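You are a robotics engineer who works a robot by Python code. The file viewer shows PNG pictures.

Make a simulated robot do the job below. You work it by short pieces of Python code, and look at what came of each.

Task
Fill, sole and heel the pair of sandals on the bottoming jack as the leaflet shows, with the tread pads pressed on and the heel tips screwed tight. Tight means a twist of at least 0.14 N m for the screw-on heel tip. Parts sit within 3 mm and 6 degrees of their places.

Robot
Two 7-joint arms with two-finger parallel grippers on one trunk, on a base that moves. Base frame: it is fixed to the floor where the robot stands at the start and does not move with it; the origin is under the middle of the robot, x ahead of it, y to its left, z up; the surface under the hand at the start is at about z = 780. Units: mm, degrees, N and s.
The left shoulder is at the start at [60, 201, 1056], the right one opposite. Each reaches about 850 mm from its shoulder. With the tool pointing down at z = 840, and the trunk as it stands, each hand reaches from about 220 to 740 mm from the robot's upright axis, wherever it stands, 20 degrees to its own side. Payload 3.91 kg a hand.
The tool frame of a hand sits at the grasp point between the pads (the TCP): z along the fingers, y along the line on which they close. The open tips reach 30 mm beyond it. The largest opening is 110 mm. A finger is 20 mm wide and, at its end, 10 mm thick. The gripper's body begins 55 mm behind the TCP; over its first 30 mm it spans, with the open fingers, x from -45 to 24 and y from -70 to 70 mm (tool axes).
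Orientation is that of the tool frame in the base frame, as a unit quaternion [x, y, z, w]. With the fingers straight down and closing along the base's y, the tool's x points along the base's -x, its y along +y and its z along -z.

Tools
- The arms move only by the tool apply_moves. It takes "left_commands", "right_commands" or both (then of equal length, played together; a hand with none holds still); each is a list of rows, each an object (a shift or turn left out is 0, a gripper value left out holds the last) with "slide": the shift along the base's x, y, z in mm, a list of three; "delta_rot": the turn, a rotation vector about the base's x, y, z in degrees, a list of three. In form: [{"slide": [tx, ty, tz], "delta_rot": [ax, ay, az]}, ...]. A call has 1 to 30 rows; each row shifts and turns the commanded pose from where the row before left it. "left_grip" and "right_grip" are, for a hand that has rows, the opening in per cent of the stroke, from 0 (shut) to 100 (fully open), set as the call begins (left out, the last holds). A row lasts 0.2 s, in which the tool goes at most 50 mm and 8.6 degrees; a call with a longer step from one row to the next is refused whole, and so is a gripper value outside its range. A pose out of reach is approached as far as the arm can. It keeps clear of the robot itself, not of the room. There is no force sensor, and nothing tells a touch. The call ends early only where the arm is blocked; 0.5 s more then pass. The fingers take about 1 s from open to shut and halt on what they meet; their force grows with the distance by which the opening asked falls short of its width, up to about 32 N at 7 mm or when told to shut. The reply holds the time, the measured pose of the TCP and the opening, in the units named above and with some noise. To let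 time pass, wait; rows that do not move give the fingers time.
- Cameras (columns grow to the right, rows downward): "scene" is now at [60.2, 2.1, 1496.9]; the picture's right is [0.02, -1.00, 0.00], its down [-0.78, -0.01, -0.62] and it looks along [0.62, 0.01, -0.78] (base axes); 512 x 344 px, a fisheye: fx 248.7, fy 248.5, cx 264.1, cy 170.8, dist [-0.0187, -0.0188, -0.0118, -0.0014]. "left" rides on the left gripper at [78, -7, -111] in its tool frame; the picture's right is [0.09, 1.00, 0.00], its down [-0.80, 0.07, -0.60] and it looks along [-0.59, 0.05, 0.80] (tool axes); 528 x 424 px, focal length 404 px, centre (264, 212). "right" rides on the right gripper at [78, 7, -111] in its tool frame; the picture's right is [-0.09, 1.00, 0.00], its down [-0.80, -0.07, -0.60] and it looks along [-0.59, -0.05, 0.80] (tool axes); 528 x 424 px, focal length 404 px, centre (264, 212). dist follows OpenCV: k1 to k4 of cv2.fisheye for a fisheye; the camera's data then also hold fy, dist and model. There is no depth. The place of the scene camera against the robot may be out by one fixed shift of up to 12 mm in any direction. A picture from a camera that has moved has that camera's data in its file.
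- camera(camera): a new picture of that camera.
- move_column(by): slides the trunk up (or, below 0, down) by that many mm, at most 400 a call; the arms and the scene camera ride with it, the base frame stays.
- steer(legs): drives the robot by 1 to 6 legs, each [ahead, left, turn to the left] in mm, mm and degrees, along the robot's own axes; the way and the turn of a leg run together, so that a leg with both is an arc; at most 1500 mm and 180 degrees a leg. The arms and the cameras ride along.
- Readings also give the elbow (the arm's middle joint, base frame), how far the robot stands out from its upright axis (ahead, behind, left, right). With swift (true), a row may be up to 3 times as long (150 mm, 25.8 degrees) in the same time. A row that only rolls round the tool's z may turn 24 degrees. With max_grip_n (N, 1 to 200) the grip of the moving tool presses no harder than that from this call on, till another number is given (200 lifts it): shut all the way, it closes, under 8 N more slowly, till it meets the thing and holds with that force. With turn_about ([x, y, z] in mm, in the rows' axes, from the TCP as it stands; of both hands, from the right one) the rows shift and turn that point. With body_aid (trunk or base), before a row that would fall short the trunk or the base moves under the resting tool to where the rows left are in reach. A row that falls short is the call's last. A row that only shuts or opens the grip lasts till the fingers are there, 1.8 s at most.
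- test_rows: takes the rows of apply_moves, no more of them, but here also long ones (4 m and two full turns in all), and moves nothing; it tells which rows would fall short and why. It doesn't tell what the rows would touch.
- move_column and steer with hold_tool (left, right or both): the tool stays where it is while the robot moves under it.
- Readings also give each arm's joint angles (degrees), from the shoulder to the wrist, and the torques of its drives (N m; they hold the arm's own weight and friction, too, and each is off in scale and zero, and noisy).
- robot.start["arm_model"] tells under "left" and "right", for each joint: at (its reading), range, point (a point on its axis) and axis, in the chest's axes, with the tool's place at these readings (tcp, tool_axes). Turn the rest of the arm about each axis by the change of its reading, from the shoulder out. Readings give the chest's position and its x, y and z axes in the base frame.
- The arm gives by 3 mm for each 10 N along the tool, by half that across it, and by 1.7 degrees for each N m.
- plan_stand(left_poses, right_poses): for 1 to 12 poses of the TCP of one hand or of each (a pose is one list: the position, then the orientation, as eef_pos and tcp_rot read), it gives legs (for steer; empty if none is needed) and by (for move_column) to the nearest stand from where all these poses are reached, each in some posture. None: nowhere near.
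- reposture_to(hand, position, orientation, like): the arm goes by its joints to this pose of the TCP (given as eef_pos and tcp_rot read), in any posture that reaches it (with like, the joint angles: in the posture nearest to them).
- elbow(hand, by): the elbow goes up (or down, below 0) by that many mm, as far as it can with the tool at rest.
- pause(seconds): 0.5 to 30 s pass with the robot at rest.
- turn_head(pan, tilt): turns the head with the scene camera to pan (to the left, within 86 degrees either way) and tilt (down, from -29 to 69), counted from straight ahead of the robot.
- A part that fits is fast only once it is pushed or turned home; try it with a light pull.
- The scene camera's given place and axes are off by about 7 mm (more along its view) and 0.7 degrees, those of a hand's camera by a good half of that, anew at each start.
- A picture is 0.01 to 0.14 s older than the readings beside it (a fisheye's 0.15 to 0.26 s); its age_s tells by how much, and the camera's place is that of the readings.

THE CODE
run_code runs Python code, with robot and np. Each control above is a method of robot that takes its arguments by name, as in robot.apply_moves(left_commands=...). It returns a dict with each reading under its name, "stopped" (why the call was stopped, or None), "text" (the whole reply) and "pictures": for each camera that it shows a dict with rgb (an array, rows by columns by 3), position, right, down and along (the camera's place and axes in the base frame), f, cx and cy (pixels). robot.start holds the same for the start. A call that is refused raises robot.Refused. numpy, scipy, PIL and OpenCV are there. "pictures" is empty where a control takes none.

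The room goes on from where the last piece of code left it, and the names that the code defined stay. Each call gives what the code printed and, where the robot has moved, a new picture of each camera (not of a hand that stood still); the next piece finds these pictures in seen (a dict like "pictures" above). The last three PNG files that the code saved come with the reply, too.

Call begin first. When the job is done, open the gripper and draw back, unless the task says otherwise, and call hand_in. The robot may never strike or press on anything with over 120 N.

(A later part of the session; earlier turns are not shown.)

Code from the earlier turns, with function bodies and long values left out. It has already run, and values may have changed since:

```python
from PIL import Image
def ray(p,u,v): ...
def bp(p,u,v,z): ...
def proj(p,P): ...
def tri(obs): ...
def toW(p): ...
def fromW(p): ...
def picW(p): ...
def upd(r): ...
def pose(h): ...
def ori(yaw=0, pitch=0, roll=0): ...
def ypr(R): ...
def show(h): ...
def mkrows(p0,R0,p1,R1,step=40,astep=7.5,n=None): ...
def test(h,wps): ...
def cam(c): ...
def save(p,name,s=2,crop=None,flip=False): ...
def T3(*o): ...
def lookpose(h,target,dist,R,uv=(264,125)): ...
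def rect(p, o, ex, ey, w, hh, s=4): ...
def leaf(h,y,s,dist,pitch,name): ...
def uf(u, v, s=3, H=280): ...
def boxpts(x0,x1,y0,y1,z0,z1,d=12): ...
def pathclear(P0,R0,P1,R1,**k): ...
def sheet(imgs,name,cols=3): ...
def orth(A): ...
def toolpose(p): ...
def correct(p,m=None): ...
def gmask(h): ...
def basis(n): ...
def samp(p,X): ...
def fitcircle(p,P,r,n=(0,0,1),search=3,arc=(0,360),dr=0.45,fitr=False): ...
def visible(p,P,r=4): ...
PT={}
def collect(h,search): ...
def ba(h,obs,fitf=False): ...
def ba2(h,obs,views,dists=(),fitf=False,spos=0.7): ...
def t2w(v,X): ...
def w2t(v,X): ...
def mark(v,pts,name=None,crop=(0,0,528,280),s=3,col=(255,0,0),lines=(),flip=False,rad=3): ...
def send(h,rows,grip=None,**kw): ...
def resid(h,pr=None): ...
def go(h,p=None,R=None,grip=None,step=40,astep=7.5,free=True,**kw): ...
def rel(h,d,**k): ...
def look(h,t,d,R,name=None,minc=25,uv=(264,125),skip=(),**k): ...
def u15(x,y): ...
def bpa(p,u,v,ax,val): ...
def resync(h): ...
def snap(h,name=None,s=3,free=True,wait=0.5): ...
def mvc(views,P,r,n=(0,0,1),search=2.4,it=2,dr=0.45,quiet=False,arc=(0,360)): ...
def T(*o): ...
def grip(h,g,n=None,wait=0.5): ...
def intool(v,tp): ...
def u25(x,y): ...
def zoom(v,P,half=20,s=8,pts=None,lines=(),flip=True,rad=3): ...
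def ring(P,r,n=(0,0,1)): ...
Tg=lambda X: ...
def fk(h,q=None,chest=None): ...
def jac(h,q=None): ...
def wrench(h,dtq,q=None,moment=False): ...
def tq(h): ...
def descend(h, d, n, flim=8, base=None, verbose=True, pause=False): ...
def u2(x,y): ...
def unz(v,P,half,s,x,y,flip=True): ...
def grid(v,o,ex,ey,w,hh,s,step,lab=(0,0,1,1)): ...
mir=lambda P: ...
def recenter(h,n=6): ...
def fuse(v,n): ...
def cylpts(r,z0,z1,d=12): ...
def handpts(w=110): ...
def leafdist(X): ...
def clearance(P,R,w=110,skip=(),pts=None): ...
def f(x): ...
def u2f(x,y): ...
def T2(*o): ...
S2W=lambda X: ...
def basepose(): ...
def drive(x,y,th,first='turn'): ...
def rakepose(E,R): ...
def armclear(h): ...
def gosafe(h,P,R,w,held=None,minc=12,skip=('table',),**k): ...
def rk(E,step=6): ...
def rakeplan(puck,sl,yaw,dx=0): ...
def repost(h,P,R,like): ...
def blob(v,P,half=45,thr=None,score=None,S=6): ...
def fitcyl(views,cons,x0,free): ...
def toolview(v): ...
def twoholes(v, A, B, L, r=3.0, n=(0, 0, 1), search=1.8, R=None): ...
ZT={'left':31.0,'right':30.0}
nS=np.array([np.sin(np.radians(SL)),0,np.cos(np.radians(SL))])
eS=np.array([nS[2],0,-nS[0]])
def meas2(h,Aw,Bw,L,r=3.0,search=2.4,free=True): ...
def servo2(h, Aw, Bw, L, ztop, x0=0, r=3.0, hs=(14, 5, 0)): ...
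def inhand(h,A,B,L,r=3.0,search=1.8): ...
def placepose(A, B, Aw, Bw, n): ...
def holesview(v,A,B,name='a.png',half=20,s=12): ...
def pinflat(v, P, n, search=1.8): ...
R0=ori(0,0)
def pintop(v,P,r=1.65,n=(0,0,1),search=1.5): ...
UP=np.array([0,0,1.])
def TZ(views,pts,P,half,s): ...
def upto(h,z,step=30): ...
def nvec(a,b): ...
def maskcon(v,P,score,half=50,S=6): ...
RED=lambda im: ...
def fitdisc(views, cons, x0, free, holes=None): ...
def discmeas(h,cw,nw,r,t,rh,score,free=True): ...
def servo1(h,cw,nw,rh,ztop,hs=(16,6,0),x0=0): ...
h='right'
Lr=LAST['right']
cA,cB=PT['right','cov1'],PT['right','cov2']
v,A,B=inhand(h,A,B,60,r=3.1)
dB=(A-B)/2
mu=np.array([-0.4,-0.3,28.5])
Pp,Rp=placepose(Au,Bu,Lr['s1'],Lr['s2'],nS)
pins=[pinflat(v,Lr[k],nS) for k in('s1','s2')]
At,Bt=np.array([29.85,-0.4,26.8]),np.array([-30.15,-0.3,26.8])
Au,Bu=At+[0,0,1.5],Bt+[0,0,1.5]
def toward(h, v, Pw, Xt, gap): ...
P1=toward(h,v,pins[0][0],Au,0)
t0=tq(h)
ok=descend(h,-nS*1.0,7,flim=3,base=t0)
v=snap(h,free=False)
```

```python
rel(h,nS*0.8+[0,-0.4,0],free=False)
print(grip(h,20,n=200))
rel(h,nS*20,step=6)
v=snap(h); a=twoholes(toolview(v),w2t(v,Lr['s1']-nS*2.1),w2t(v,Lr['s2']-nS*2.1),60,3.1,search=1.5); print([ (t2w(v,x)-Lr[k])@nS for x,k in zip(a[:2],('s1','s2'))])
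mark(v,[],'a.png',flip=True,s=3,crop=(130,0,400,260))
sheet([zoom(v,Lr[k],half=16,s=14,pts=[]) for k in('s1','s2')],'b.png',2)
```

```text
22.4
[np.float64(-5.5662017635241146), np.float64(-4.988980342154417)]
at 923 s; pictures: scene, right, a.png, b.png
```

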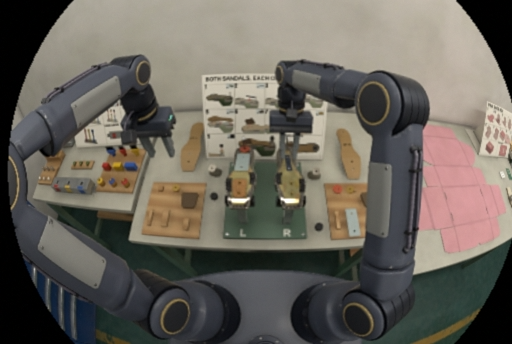

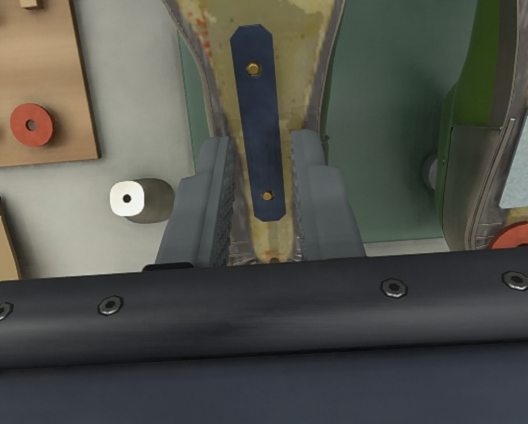

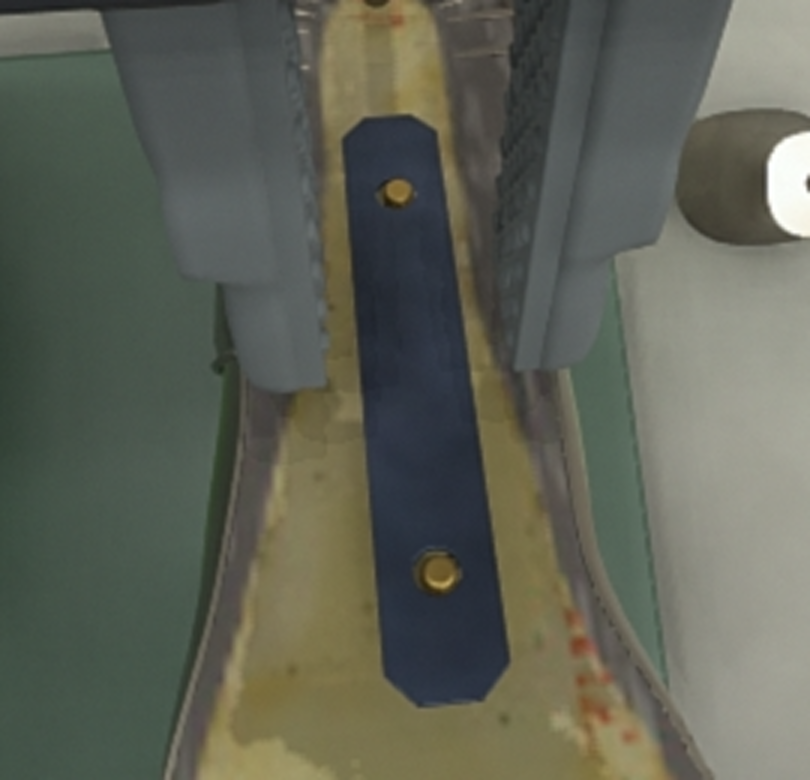

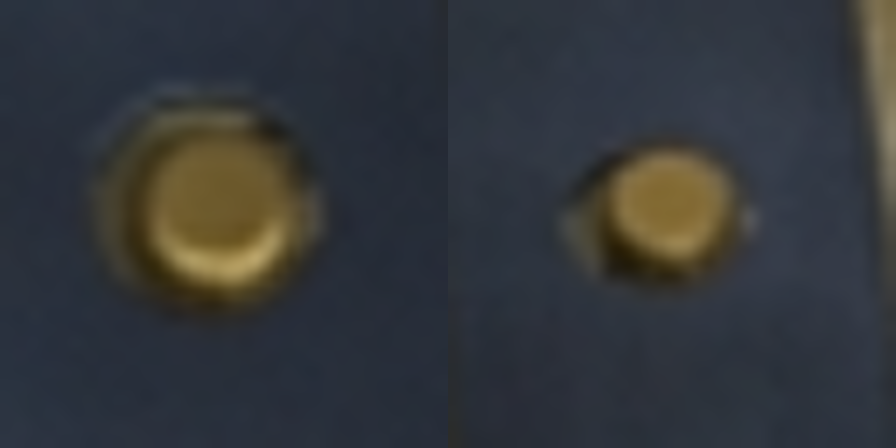

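```python
rel(h,nS*50)
gosafe(h,np.array([520,-200,1030.]),R0,23)
m=(cA+cB)/2
gosafe(h,np.array([m[0]-1,m[1],900.]),R0,50,grip=46)
go(h,np.array([m[0]-1,m[1],858.]),ori(0.9,0))
v,A,B=servo2(h,cA,cB,60,ZT[h]-2.8,hs=(14,5,0))
print(grip(h,0,n=7,wait=1)); print(grip(h,0,n=11,wait=.5))
v,A,B=inhand(h,A,B,60); A0,B0=A,B
rel(h,[0,0,15],step=8)
v,A,B=inhand(h,A,B,60)
mark(v,[t2w(v,A),t2w(v,B)],'a.png',flip=True,s=3,crop=(130,0,400,260))
```

```text
mid [ 0.19 -0.72 60.49] ang -0.3 (np.float64(14.6), np.float64(10.5))
mid [-0.1  -0.73 40.98] ang 0.23 (np.float64(14.5), np.float64(10.8))
mid [-0.39  0.22 32.61] ang 0.19 (np.float64(14.4), np.float64(10.5))
final mid [ 0.2  -0.63 26.78] ang 0.22 (np.float64(14.9), np.float64(11.1))
38.0
37.3
in hand mid [ 0.48 -0.36 27.26] ang 0.07 (np.float64(13.9), np.float64(10.8)) w 37.3
in hand mid [ 0.37 -0.38 27.47] ang 0.07 (np.float64(13.8), np.float64(11.7)) w 37.3
at 939 s; pictures: scene, right, a.png
```

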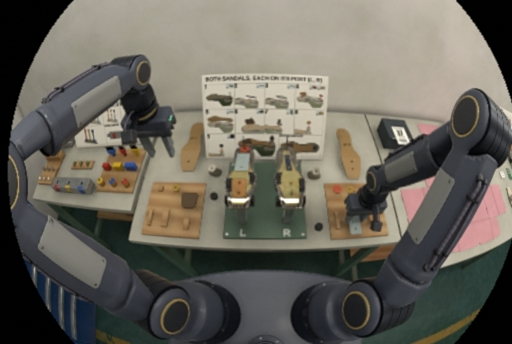

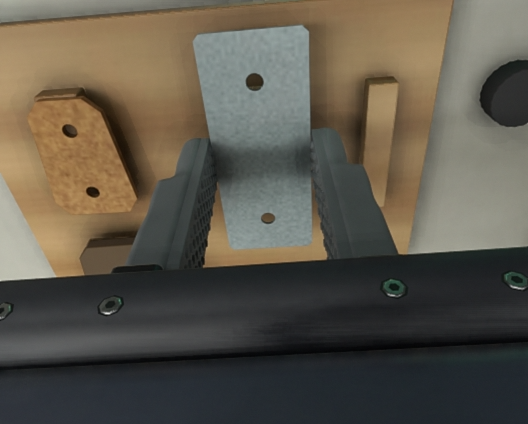

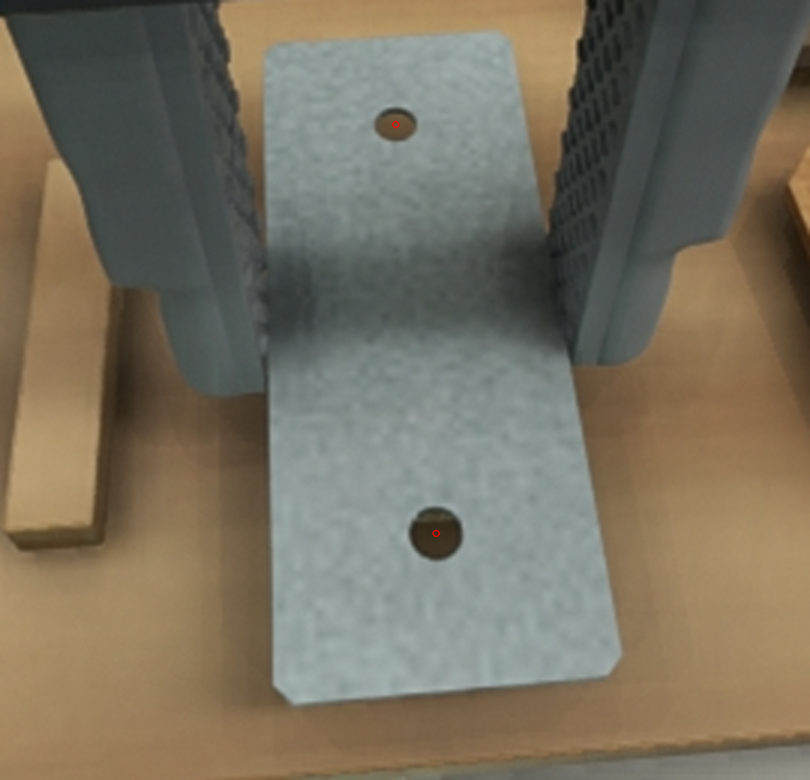

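```python
At,Bt=A.copy(),B.copy(); Au,Bu=At+[0,0,2],Bt+[0,0,2]
Pp,Rp=placepose(Au,Bu,Lr['s1'],Lr['s2'],nS); print(Pp,ypr(Rp))
upto(h,1030)
gosafe(h,np.array([560,-120,1030.]),Rp,38)
gosafe(h,Pp+nS*45+[0,-26,0],Rp,38)
go(h,Pp+nS*7+[0,-26,0],Rp,step=10)
v0=snap(h); pin=pinflat(v0,Lr['s1'],nS); print(pin,v0['res'])
print(twoholes(toolview(v0),At,Bt,60,3.0,search=1.2))
P1=toward(h,v0,pin[0],Au,0); print(P1,Pp)
assert np.linalg.norm(P1-Pp)<2.5
go(h,P1+nS*7,step=8); go(h,P1+nS*1.5,step=3)
v=snap(h); t0=tq(h); print(v['res'])
sheet([zoom(v0,pin[0],half=16,s=14)]+[zoom(v,t2w(v,X),half=16,s=14,pts=[t2w(v,X+[0,0,3.5])],lines=[ring(t2w(v,X),3.,nS)]) for X in(At,Bt)],'a.png',3)
```

```text
[585.22 -54.21 951.88] [  0.49 -22.3    0.19]
(array([546.76, -54.74, 936.05]), np.float64(8.678899379384328)) [ 1.33  1.93  0.25 -0.21  0.13 -0.23]
(array([30.44, -0.35, 27.36]), array([-29.56,  -0.38,  27.36]), (np.float64(10.4), np.float64(10.6)))
[585.39 -55.11 951.68] [585.22 -54.21 951.88]
[ 1.69  1.1   0.78 -0.25  0.15 -0.2 ]
at 948 s; pictures: scene, right, a.png
```

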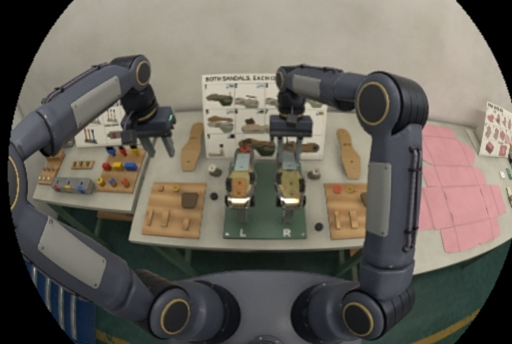

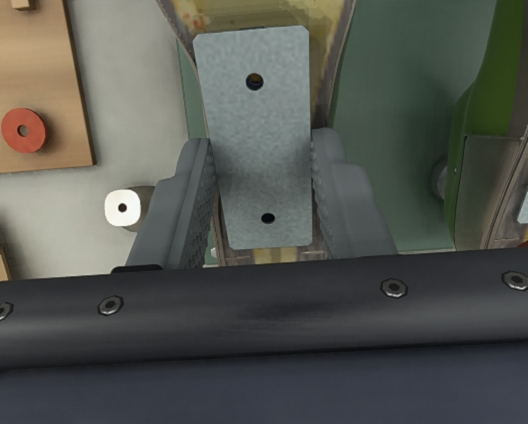

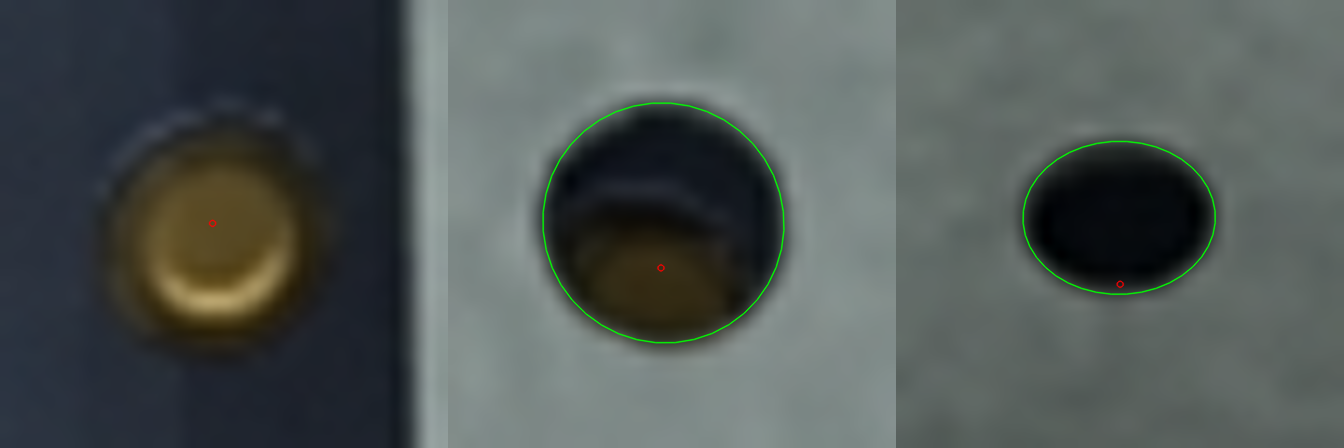

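```python
print(eS)
rel(h,-eS*0.55-nS*1.0+[0,0.1,0],free=False)
v=snap(h,free=False); print(wrench(h,tq(h)-t0))
sheet([zoom(v,t2w(v,X),half=16,s=14,pts=[t2w(v,X+[0,0,2.5])],lines=[ring(t2w(v,X),3.,nS)]) for X in(At,Bt)],'a.png',2)
```

```text
[ 0.93  0.   -0.38]
[-0.11  0.11  0.17]
at 949 s; pictures: scene, a.png
```

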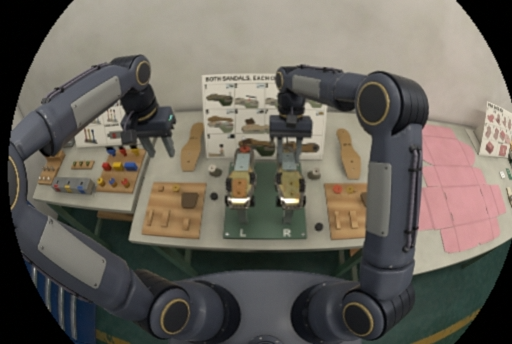

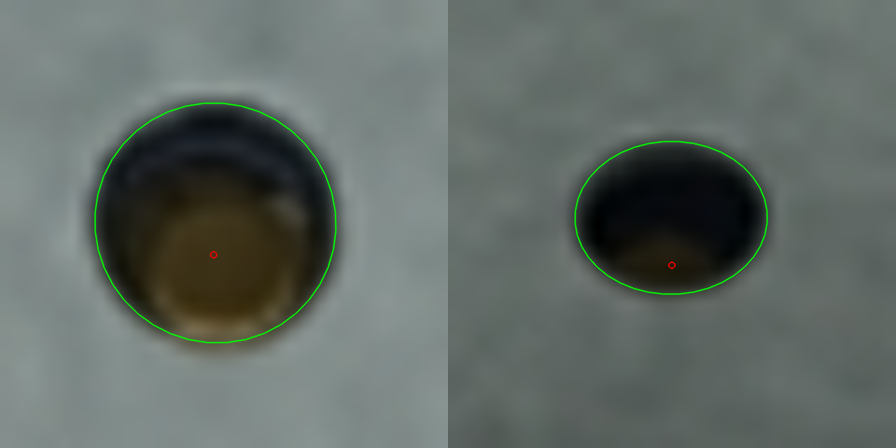

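```python
ok=descend(h,-nS*0.9,6,flim=3,base=t0); print(ok)
v=snap(h,free=False)
sheet([zoom(v,t2w(v,X),half=16,s=14,pts=[t2w(v,X)],lines=[ring(t2w(v,X),3.,nS)]) for X in(At,Bt)],'a.png',2)
```

```text
[584.73 -55.01 951.51] res [0.94 1.9  1.39] F [-0.1 -0.3  0.3]
[584.38 -55.01 950.68] res [1.57 1.25 0.92] F [-0.2  0.2  1. ]
[584.04 -55.01 949.85] res [0.12 3.01 1.25] F [-0.1 -0.5  0.8]
[583.7  -55.01 949.02] res [0.43 2.91 1.58] F [0.1 0.8 0.6]
[583.36 -55.01 948.18] res [0.73 2.82 2.42] F [ 2.5 -1.1  2.5]
False
at 951 s; pictures: scene, right, a.png
```

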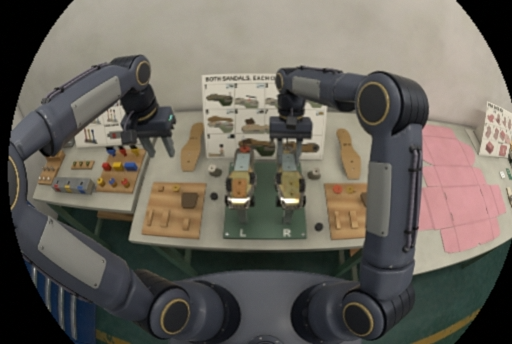

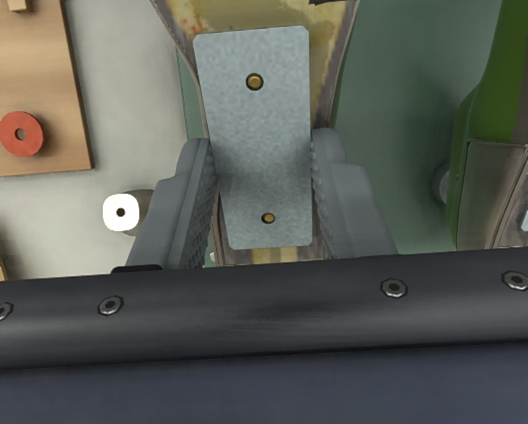

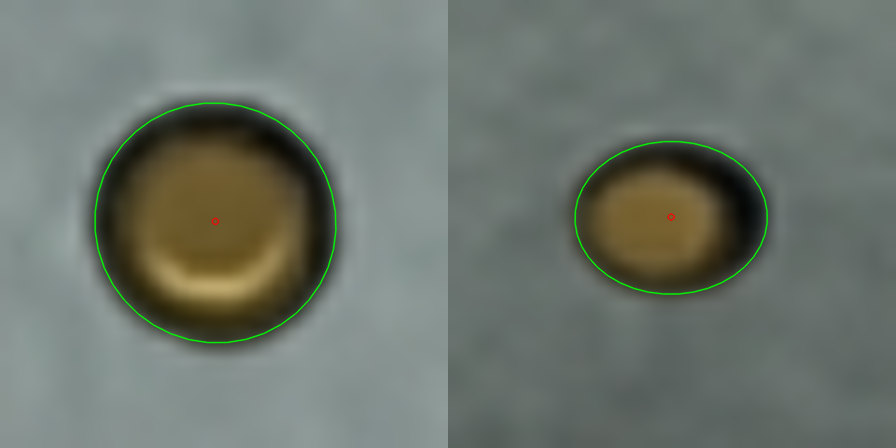

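```python
rel(h,nS*0.5,free=False)
print(grip(h,41,n=200))
rel(h,nS*20,step=6)
v=snap(h); im1=mark(v,[],None,flip=True,s=3,crop=(130,0,400,260))
rel(h,nS*50)
gosafe(h,np.array([520,-200,1030.]),R0,45)
kA,kB=PT['right','cork1'],PT['right','cork2']; m=(kA+kB)/2
gosafe(h,np.array([m[0]-1,m[1],900.]),R0,50,grip=46)
go(h,np.array([m[0]-1,m[1],858.]),R0)
v,A,B=servo2(h,kA,kB,30,ZT[h]-4.4,hs=(16,6))
sheet([im1,mark(v,[t2w(v,A),t2w(v,B)],None,flip=True,s=3,crop=(130,0,400,260))],'a.png',2)
```

```text
45.3
mid [ 2.11 -1.58 58.02] ang 0.07 (np.float64(11.2), np.float64(11.2))
mid [-0.67  0.28 42.18] ang 0.03 (np.float64(10.7), np.float64(11.0))
final mid [-0.02 -0.4  31.23] ang 0.04 (np.float64(11.0), np.float64(11.3))
at 963 s; pictures: scene, right, a.png
```

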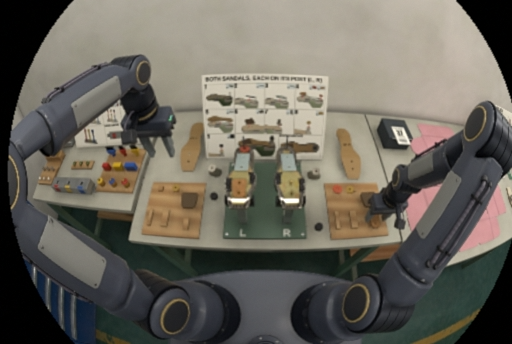

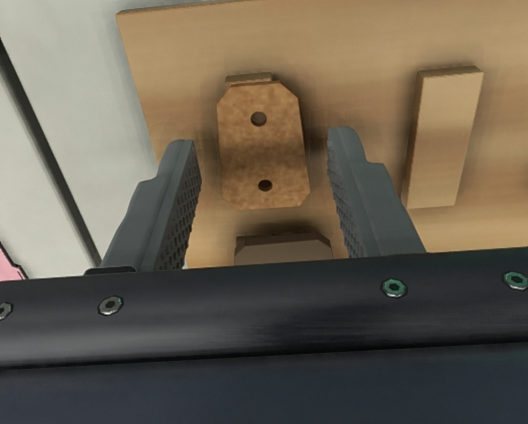

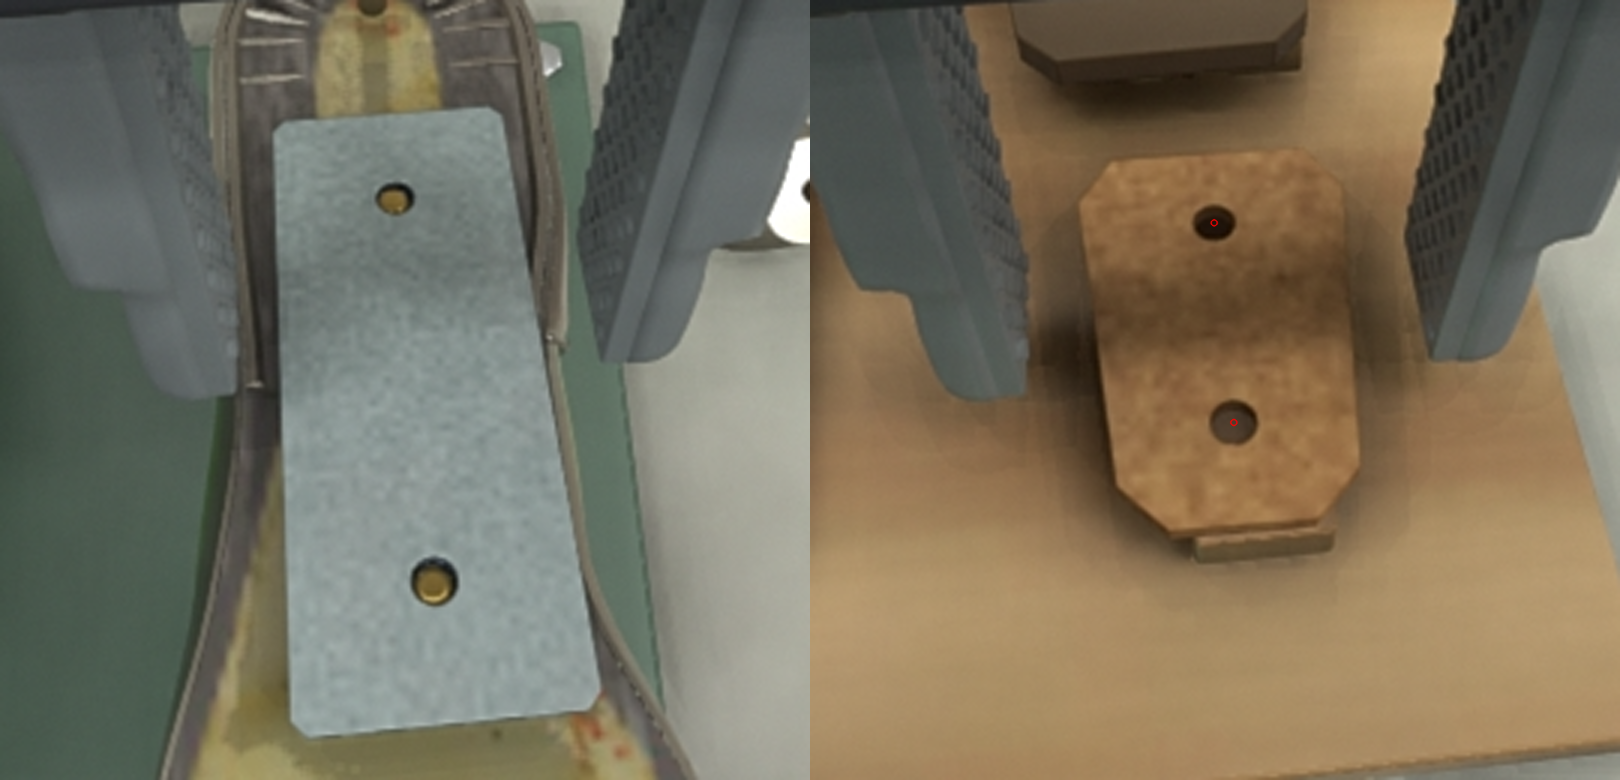

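```python
v,A,B=servo2(h,t2w(v,A),t2w(v,B),30,ZT[h]-4.4,hs=(0,))
print(grip(h,0,n=7,wait=1)); print(grip(h,0,n=10,wait=.5))
v,A,B=inhand(h,A,B,30); A0,B0=A,B
rel(h,[0,0,15],step=8)
v,A,B=inhand(h,A,B,30)
assert abs(A[2]-A0[2])<2.5
At,Bt=(A+A0)/2,(B+B0)/2; Au,Bu=At+[0,0,4],Bt+[0,0,4]
Pp,Rp=placepose(Au,Bu,Lr['f1'],Lr['f2'],UP); print(Pp,ypr(Rp))
upto(h,1030)
gosafe(h,np.array([Pp[0]+19,Pp[1],1030.]),Rp,36)
go(h,Pp+[19,0,3],Rp,step=12)
v0=snap(h); pin=pintop(v0,Lr['f1'],1.5); print(pin,v0['res'])
P1=toward(h,v0,pin[0],Au,0); print(P1,Pp)
assert np.linalg.norm(P1-Pp)<2.5
go(h,P1+[0,0,3],step=8); go(h,P1+[0,0,1],step=3)
v=snap(h); t0=tq(h); print(v['res'])
sheet([zoom(v0,pin[0],half=16,s=14)]+[zoom(v,t2w(v,X),half=16,s=14,pts=[t2w(v,X+[0,0,5])],lines=[ring(t2w(v,X),3.)]) for X in(At,Bt)],'a.png',3)
```

```text
mid [-0.05 -0.4  31.28] ang 0.04 (np.float64(11.0), np.float64(11.2))
final mid [-0.05  0.09 25.85] ang 0.08 (np.float64(11.0), np.float64(11.0))
35.4
35.4
in hand mid [ 0.   -0.19 25.62] ang 0.62 (np.float64(11.5), np.float64(11.5)) w 35.4
in hand mid [-0.   -0.21 25.58] ang 0.63 (np.float64(11.7), np.float64(7.8)) w 35.4
[469.57 -54.74 991.1 ] [ 1.28 -0.    0.  ]
(array([454.17, -56.09, 961.5 ]), np.float64(7.086877791411325)) [ 1.21  1.85  0.85 -0.04  0.22 -0.5 ]
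[468.77 -56.83 990.58] [469.57 -54.74 991.1 ]
off target right [ 2.89  2.5   1.22 -0.11  0.02 -0.49]
[ 1.47  1.25  1.   -0.14  0.11 -0.45]
at 980 s; pictures: scene, right, a.png
```

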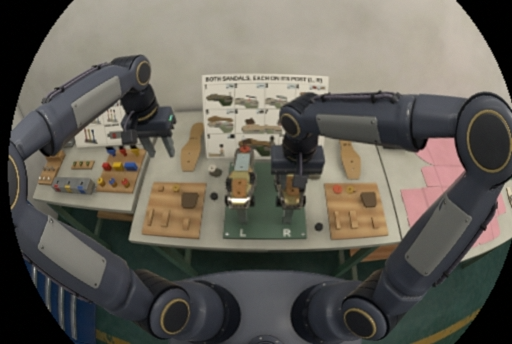

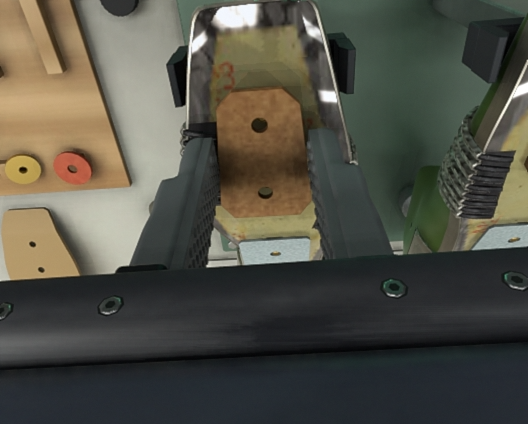

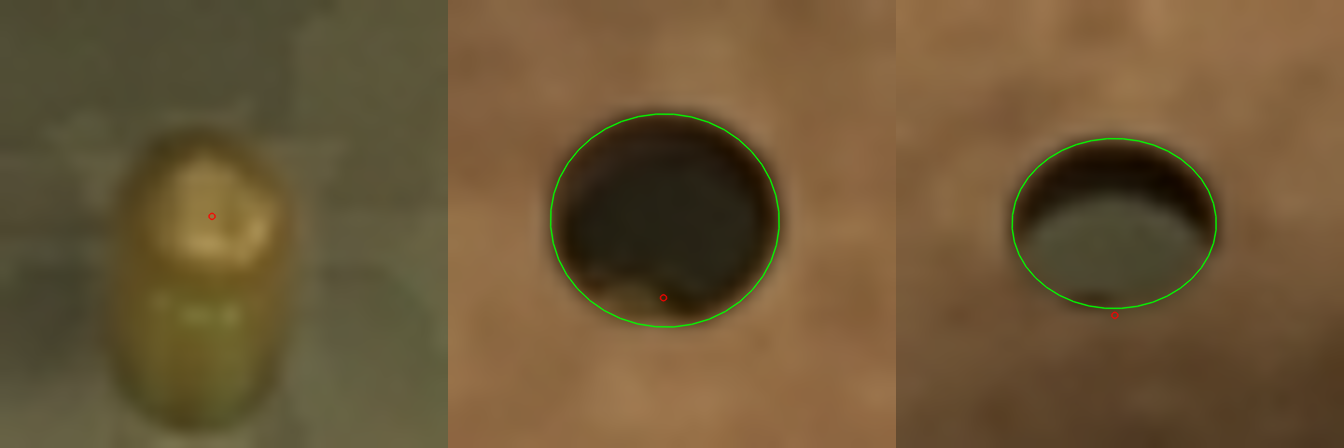

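```python
rel(h,[-0.6,1.1,-0.5],free=False)
v=snap(h,free=False); print(wrench(h,tq(h)-t0))
sheet([zoom(v,t2w(v,X),half=16,s=14,pts=[t2w(v,X+[0,0,4.5])],lines=[ring(t2w(v,X),3.)]) for X in(At,Bt)],'a.png',2)
```

```text
[-0.01  0.07  0.09]
at 981 s; pictures: scene, a.png
```

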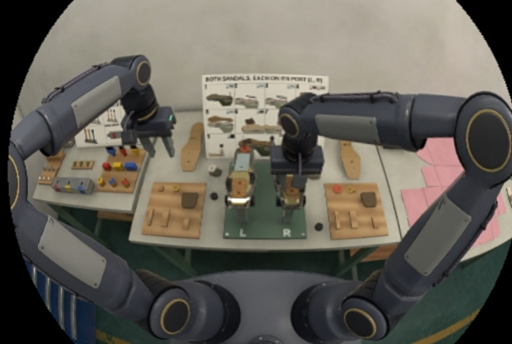

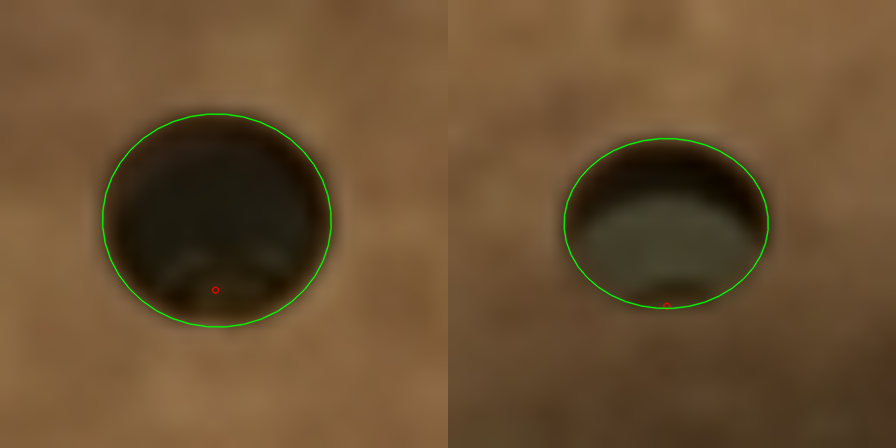

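```python
rel(h,[0,-0.2,0],free=False)
ok=descend(h,[0,0,-1],11,flim=4,base=t0); print(ok)
v=snap(h,free=False)
mark(v,[],'a.png',flip=True,s=3,crop=(130,40,400,260))
```

```text
[468.17 -55.93 990.08] res [2.22 1.65 0.92] F [ 0.5  0.  -1.3]
[468.17 -55.93 989.08] res [2.76 1.66 0.12] F [-0.6  0.1  1.6]
[468.17 -55.93 988.08] res [2.83 1.85 0.12] F [-0.2 -0.2  1.1]
[468.17 -55.93 987.08] res [3.52 2.23 0.92] F [ 0.1 -0.4  0.4]
[468.17 -55.93 986.08] res [3.47 1.82 1.42] F [-0.3 -0.   1.1]
[468.17 -55.93 985.08] res [2.97 1.37 1.82] F [-0.3 -0.1  0.9]
[468.17 -55.93 984.08] res [3.52 0.84 0.22] F [-0.4  0.   1.5]
[468.17 -55.93 983.08] res [ 2.15  1.47 -0.18] F [ 0.3 -0.3  0.6]
[468.17 -55.93 982.08] res [1.84 0.94 0.12] F [0.1 0.4 1.1]
[468.17 -55.93 981.08] res [0.87 2.6  0.22] F [ 0.1 -0.3  0.6]
[468.17 -55.93 980.08] res [0.36 0.98 0.82] F [0.3 0.3 1. ]
True
at 987 s; pictures: scene, right, a.png
```

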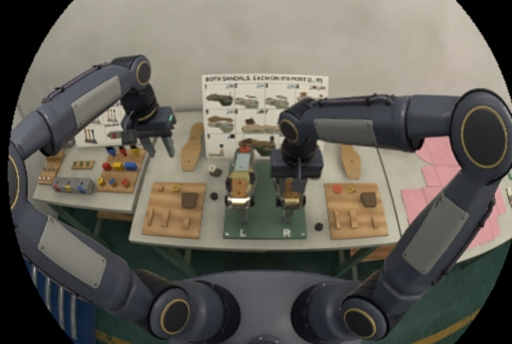

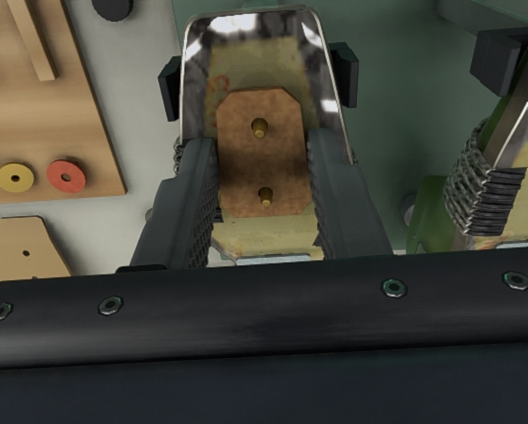

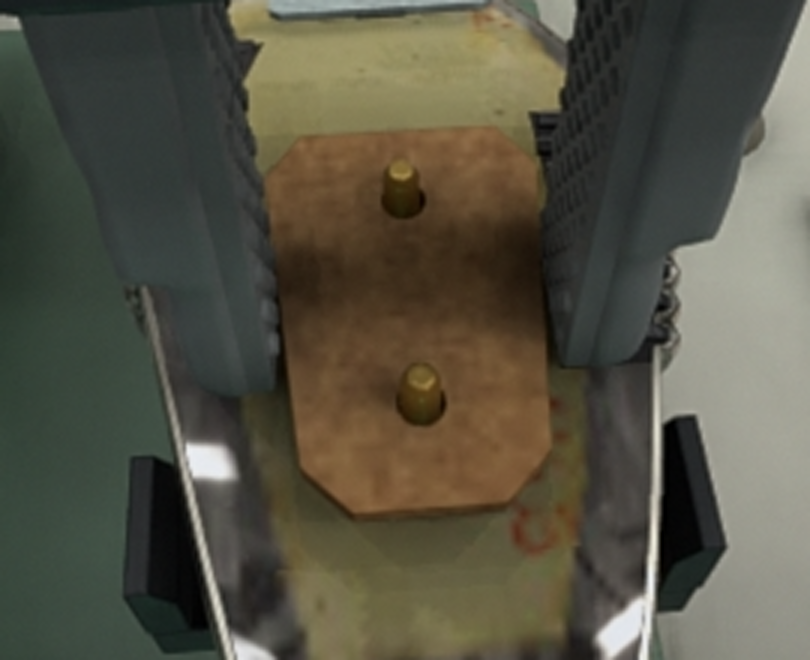

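```python
ok=descend(h,[0,0,-0.8],6,flim=3,base=tq(h)); print(ok)
rel(h,[0,0,0.6],free=False)
print(grip(h,42,n=200))
rel(h,[0,0,25],step=8)
v=snap(h); a=twoholes(toolview(v),w2t(v,Lr['f1']-[0,0,8]),w2t(v,Lr['f2']-[0,0,8]),30); print([t2w(v,x) for x in a[:2]])
im1=mark(v,[],None,flip=True,s=3,crop=(130,40,400,260))
print(recenter(h,8))
upto(h,1030)
gosafe(h,np.array([641,-54,1015.]),R0,70,grip=64)
b1=snap(h)
go(h,np.array([641,-34,1008.]),R0); b2=snap(h)
go(h,np.array([641,-74,1008.]),R0); b3=snap(h)
go(h,np.array([665,-54,1003.]),R0); b4=snap(h)
bt=Lr['bolt']
for q in(b1,b2,b3,b4): print(fitcircle(q,bt,2.1,search=1.8,dr=.3))
Z=bt-[0,0,28]
sheet([zoom(q,Z,half=45,s=6,pts=[bt,bt-[0,0,60]]) for q in(b1,b2,b3,b4)],'b.png',2)
Image.fromarray(im1).save('a.png')
```

```text
[468.17 -55.93 979.28] res [0.36 0.98 1.62] F [-0.3 -1.3  1.7]
[468.17 -55.93 978.48] res [0.3  1.11 2.32] F [-1.2 -2.3  6.1]
False
46.2
[array([453.4 , -55.19, 955.41]), array([483.4 , -54.84, 955.36])]
[ 2.01  1.61  0.63 -0.18  0.05 -0.2 ]
(array([643.69, -52.83, 956.9 ]), 2.1, np.float64(7.918872681171704))
(array([643.25, -53.51, 956.9 ]), 2.1, np.float64(7.767938802188809))
(array([643.25, -53.23, 956.9 ]), 2.1, np.float64(6.927762491524895))
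(array([643.48, -53.12, 956.9 ]), 2.1, np.float64(7.524074556730433))
at 998 s; pictures: scene, right, b.png, a.png
```

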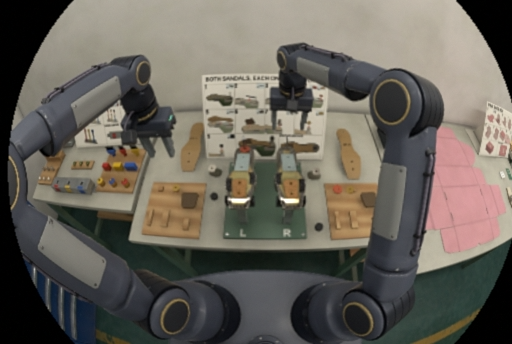

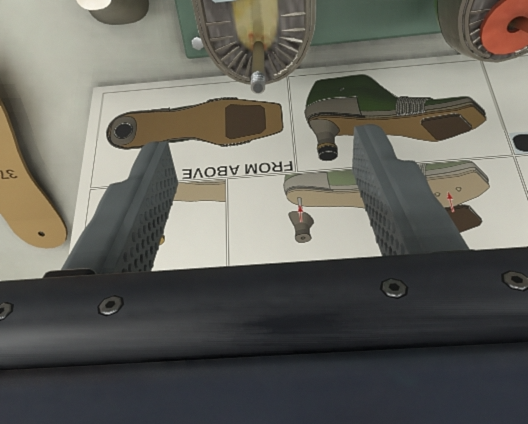

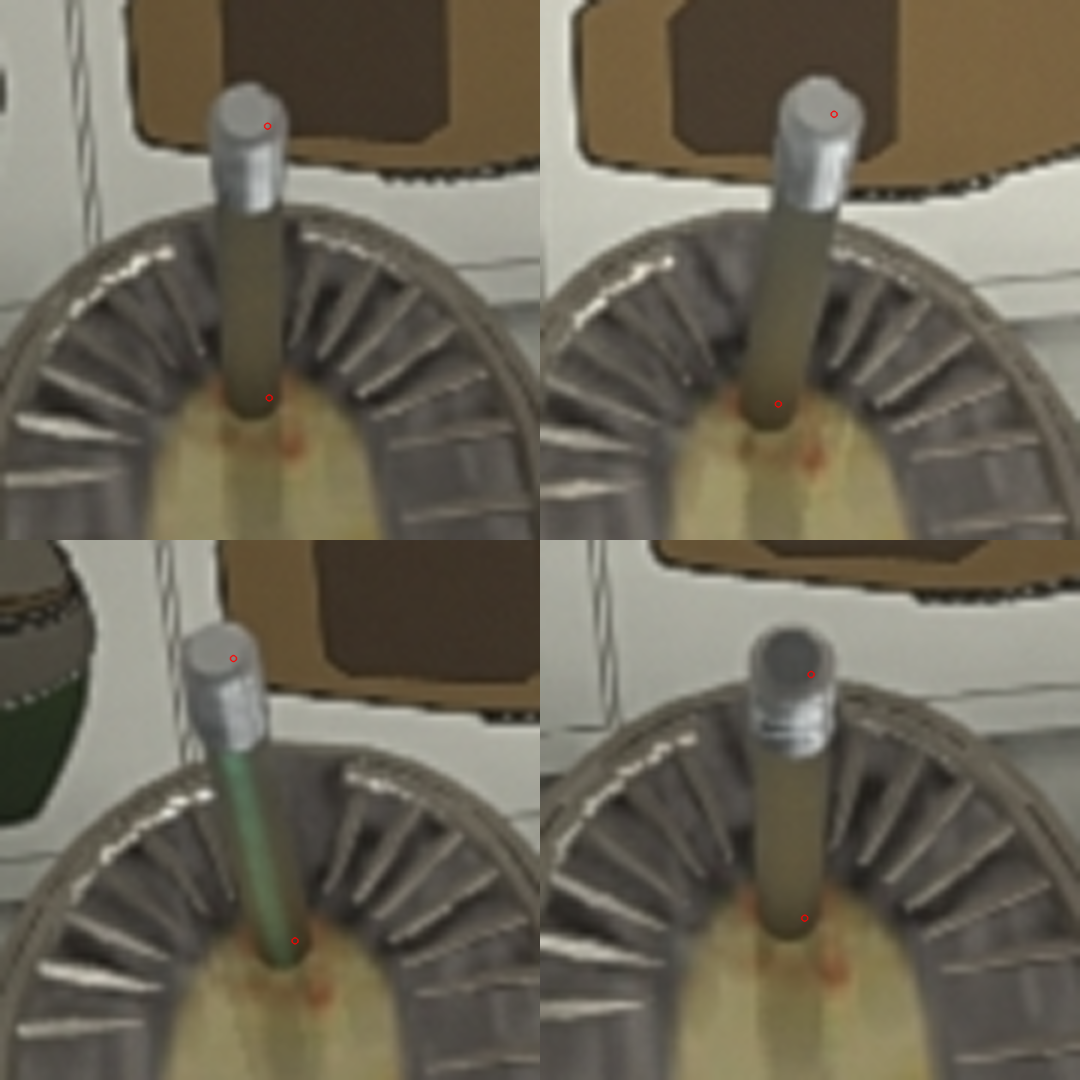

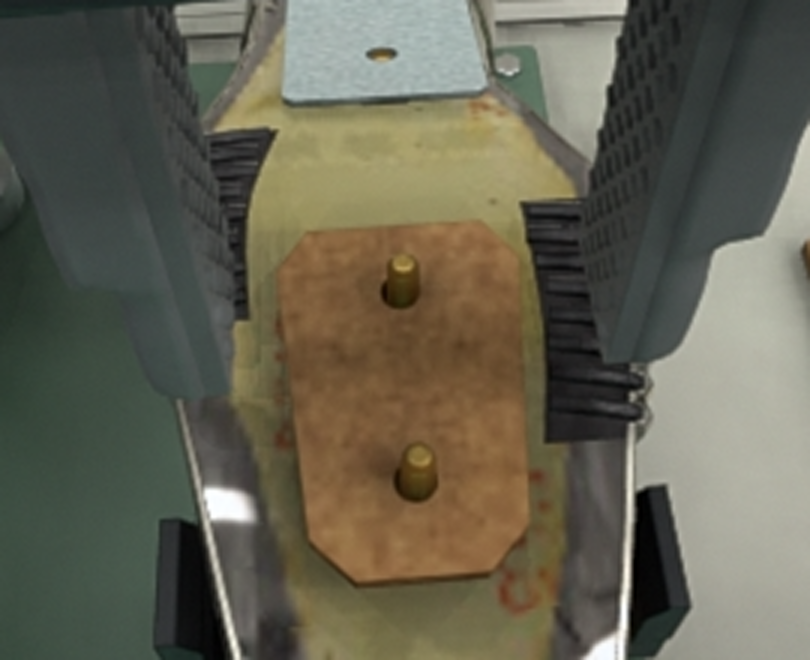

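```python
Lr['bolt']=np.array([643.3,-53.2,956.9]); Lr['boltbase']=np.array([642.4,-53.2,896.3])
upto(h,1025)
gosafe(h,np.array([600,-200,1025.]),R0,70)
rw=np.array([559,-250,800.])
gosafe(h,np.array([560,-250,960.]),R0,70,grip=85)
w1=look(h,rw,200,R0,minc=10)
w2=look(h,rw,200,ori(45,0),minc=10)
w3=look(h,rw,200,ori(-45,0),minc=10)
Z=rw.copy()
sheet([zoom(v,Z,half=90,s=3,pts=[PT['right','red']]) for v in(w1,w2,w3)],'a.png',2); show(h)
```

```text
right pos [ 557.41 -247.28  869.9 ] ypr [-44.9    0.11   0.02] w 93.1 q [-8.3, 37.0, -19.5, 104.2, -13.6, 38.4, 48.5]
at 1008 s; pictures: scene, right, a.png
```

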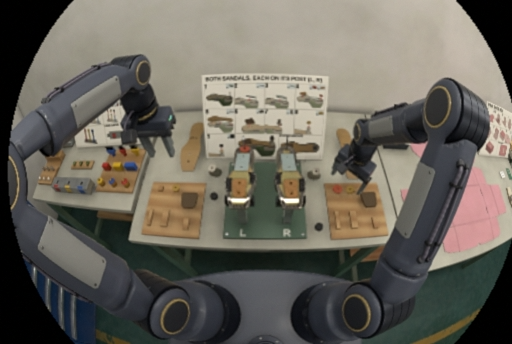

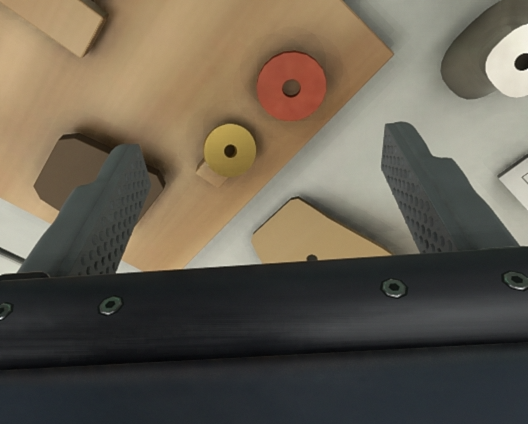

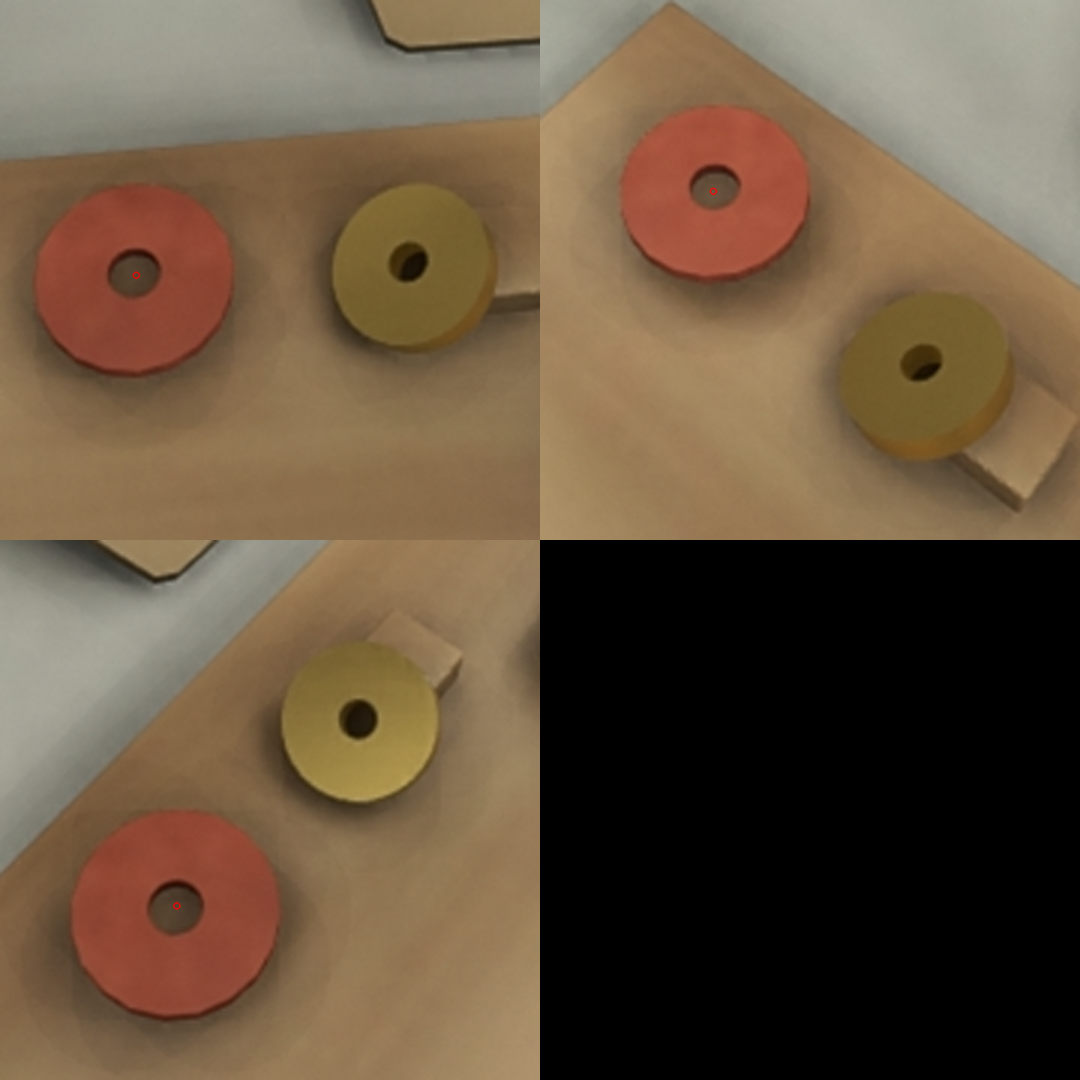

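```python
Ws=[w1,w2,w3]; Z=rw.copy()
cb=TZ(Ws,[(408,262),(921,362),(358,719)],Z,90,3)
YEL=lambda im:((im[...,1]-im[...,2])/(im[...,1]+im[...,2]+1)>0.27)
cons=[maskcon(v,cb,YEL) for v in Ws]; hs=[np.array(unz(v,Z,90,3,*p)) for v,p in zip(Ws,[(408,262),(921,362),(358,719)])]
xb,e=fitdisc(Ws,cons,[*cb,0,25,13,5],list(range(7)),hs); print(xb,e); n=nvec(xb[3],xb[4])
sheet([zoom(v,xb[:3],half=45,s=5,lines=[ring(xb[:3],xb[5],n),ring(xb[:3]-n*xb[6],xb[5],n),ring(xb[:3],3.1,n)]) for v in Ws],'b.png',3)
cr=mvc(Ws,PT['right','red'],4.1)
Rg=ori(-60,0)
go(h,cr+[0,0,62],Rg,grip=39)
v,c=servo1(h,cr,UP,4.1,ZT[h]-4.0,hs=(18,7))
mark(v,[t2w(v,c)],'a.png',flip=True,s=3,crop=(130,40,400,260),lines=[ring(t2w(v,c),15.5)]); show(h)
```

```text
[ 558.46 -272.82  798.6 ] [0.1, 0.5, 0.4]
[ 558.87 -273.03  796.87   -2.09   25.65   13.93    3.32] 0.8521579795352991
[ 559.78 -228.62  800.32] [0.0, 0.4, 0.4]
hole [ 0.21 -0.69 62.05] 8.9
hole [-0.02  0.24 43.77] 8.7
final [-0.43 -0.38 33.06] 8.7
right pos [ 560.1  -227.43  833.2 ] ypr [-59.79   0.18  -0.18] w 42.9 q [-11.3, 43.7, -22.6, 104.2, -8.7, 32.7, 62.2]
at 1013 s; pictures: scene, right, b.png, a.png
```

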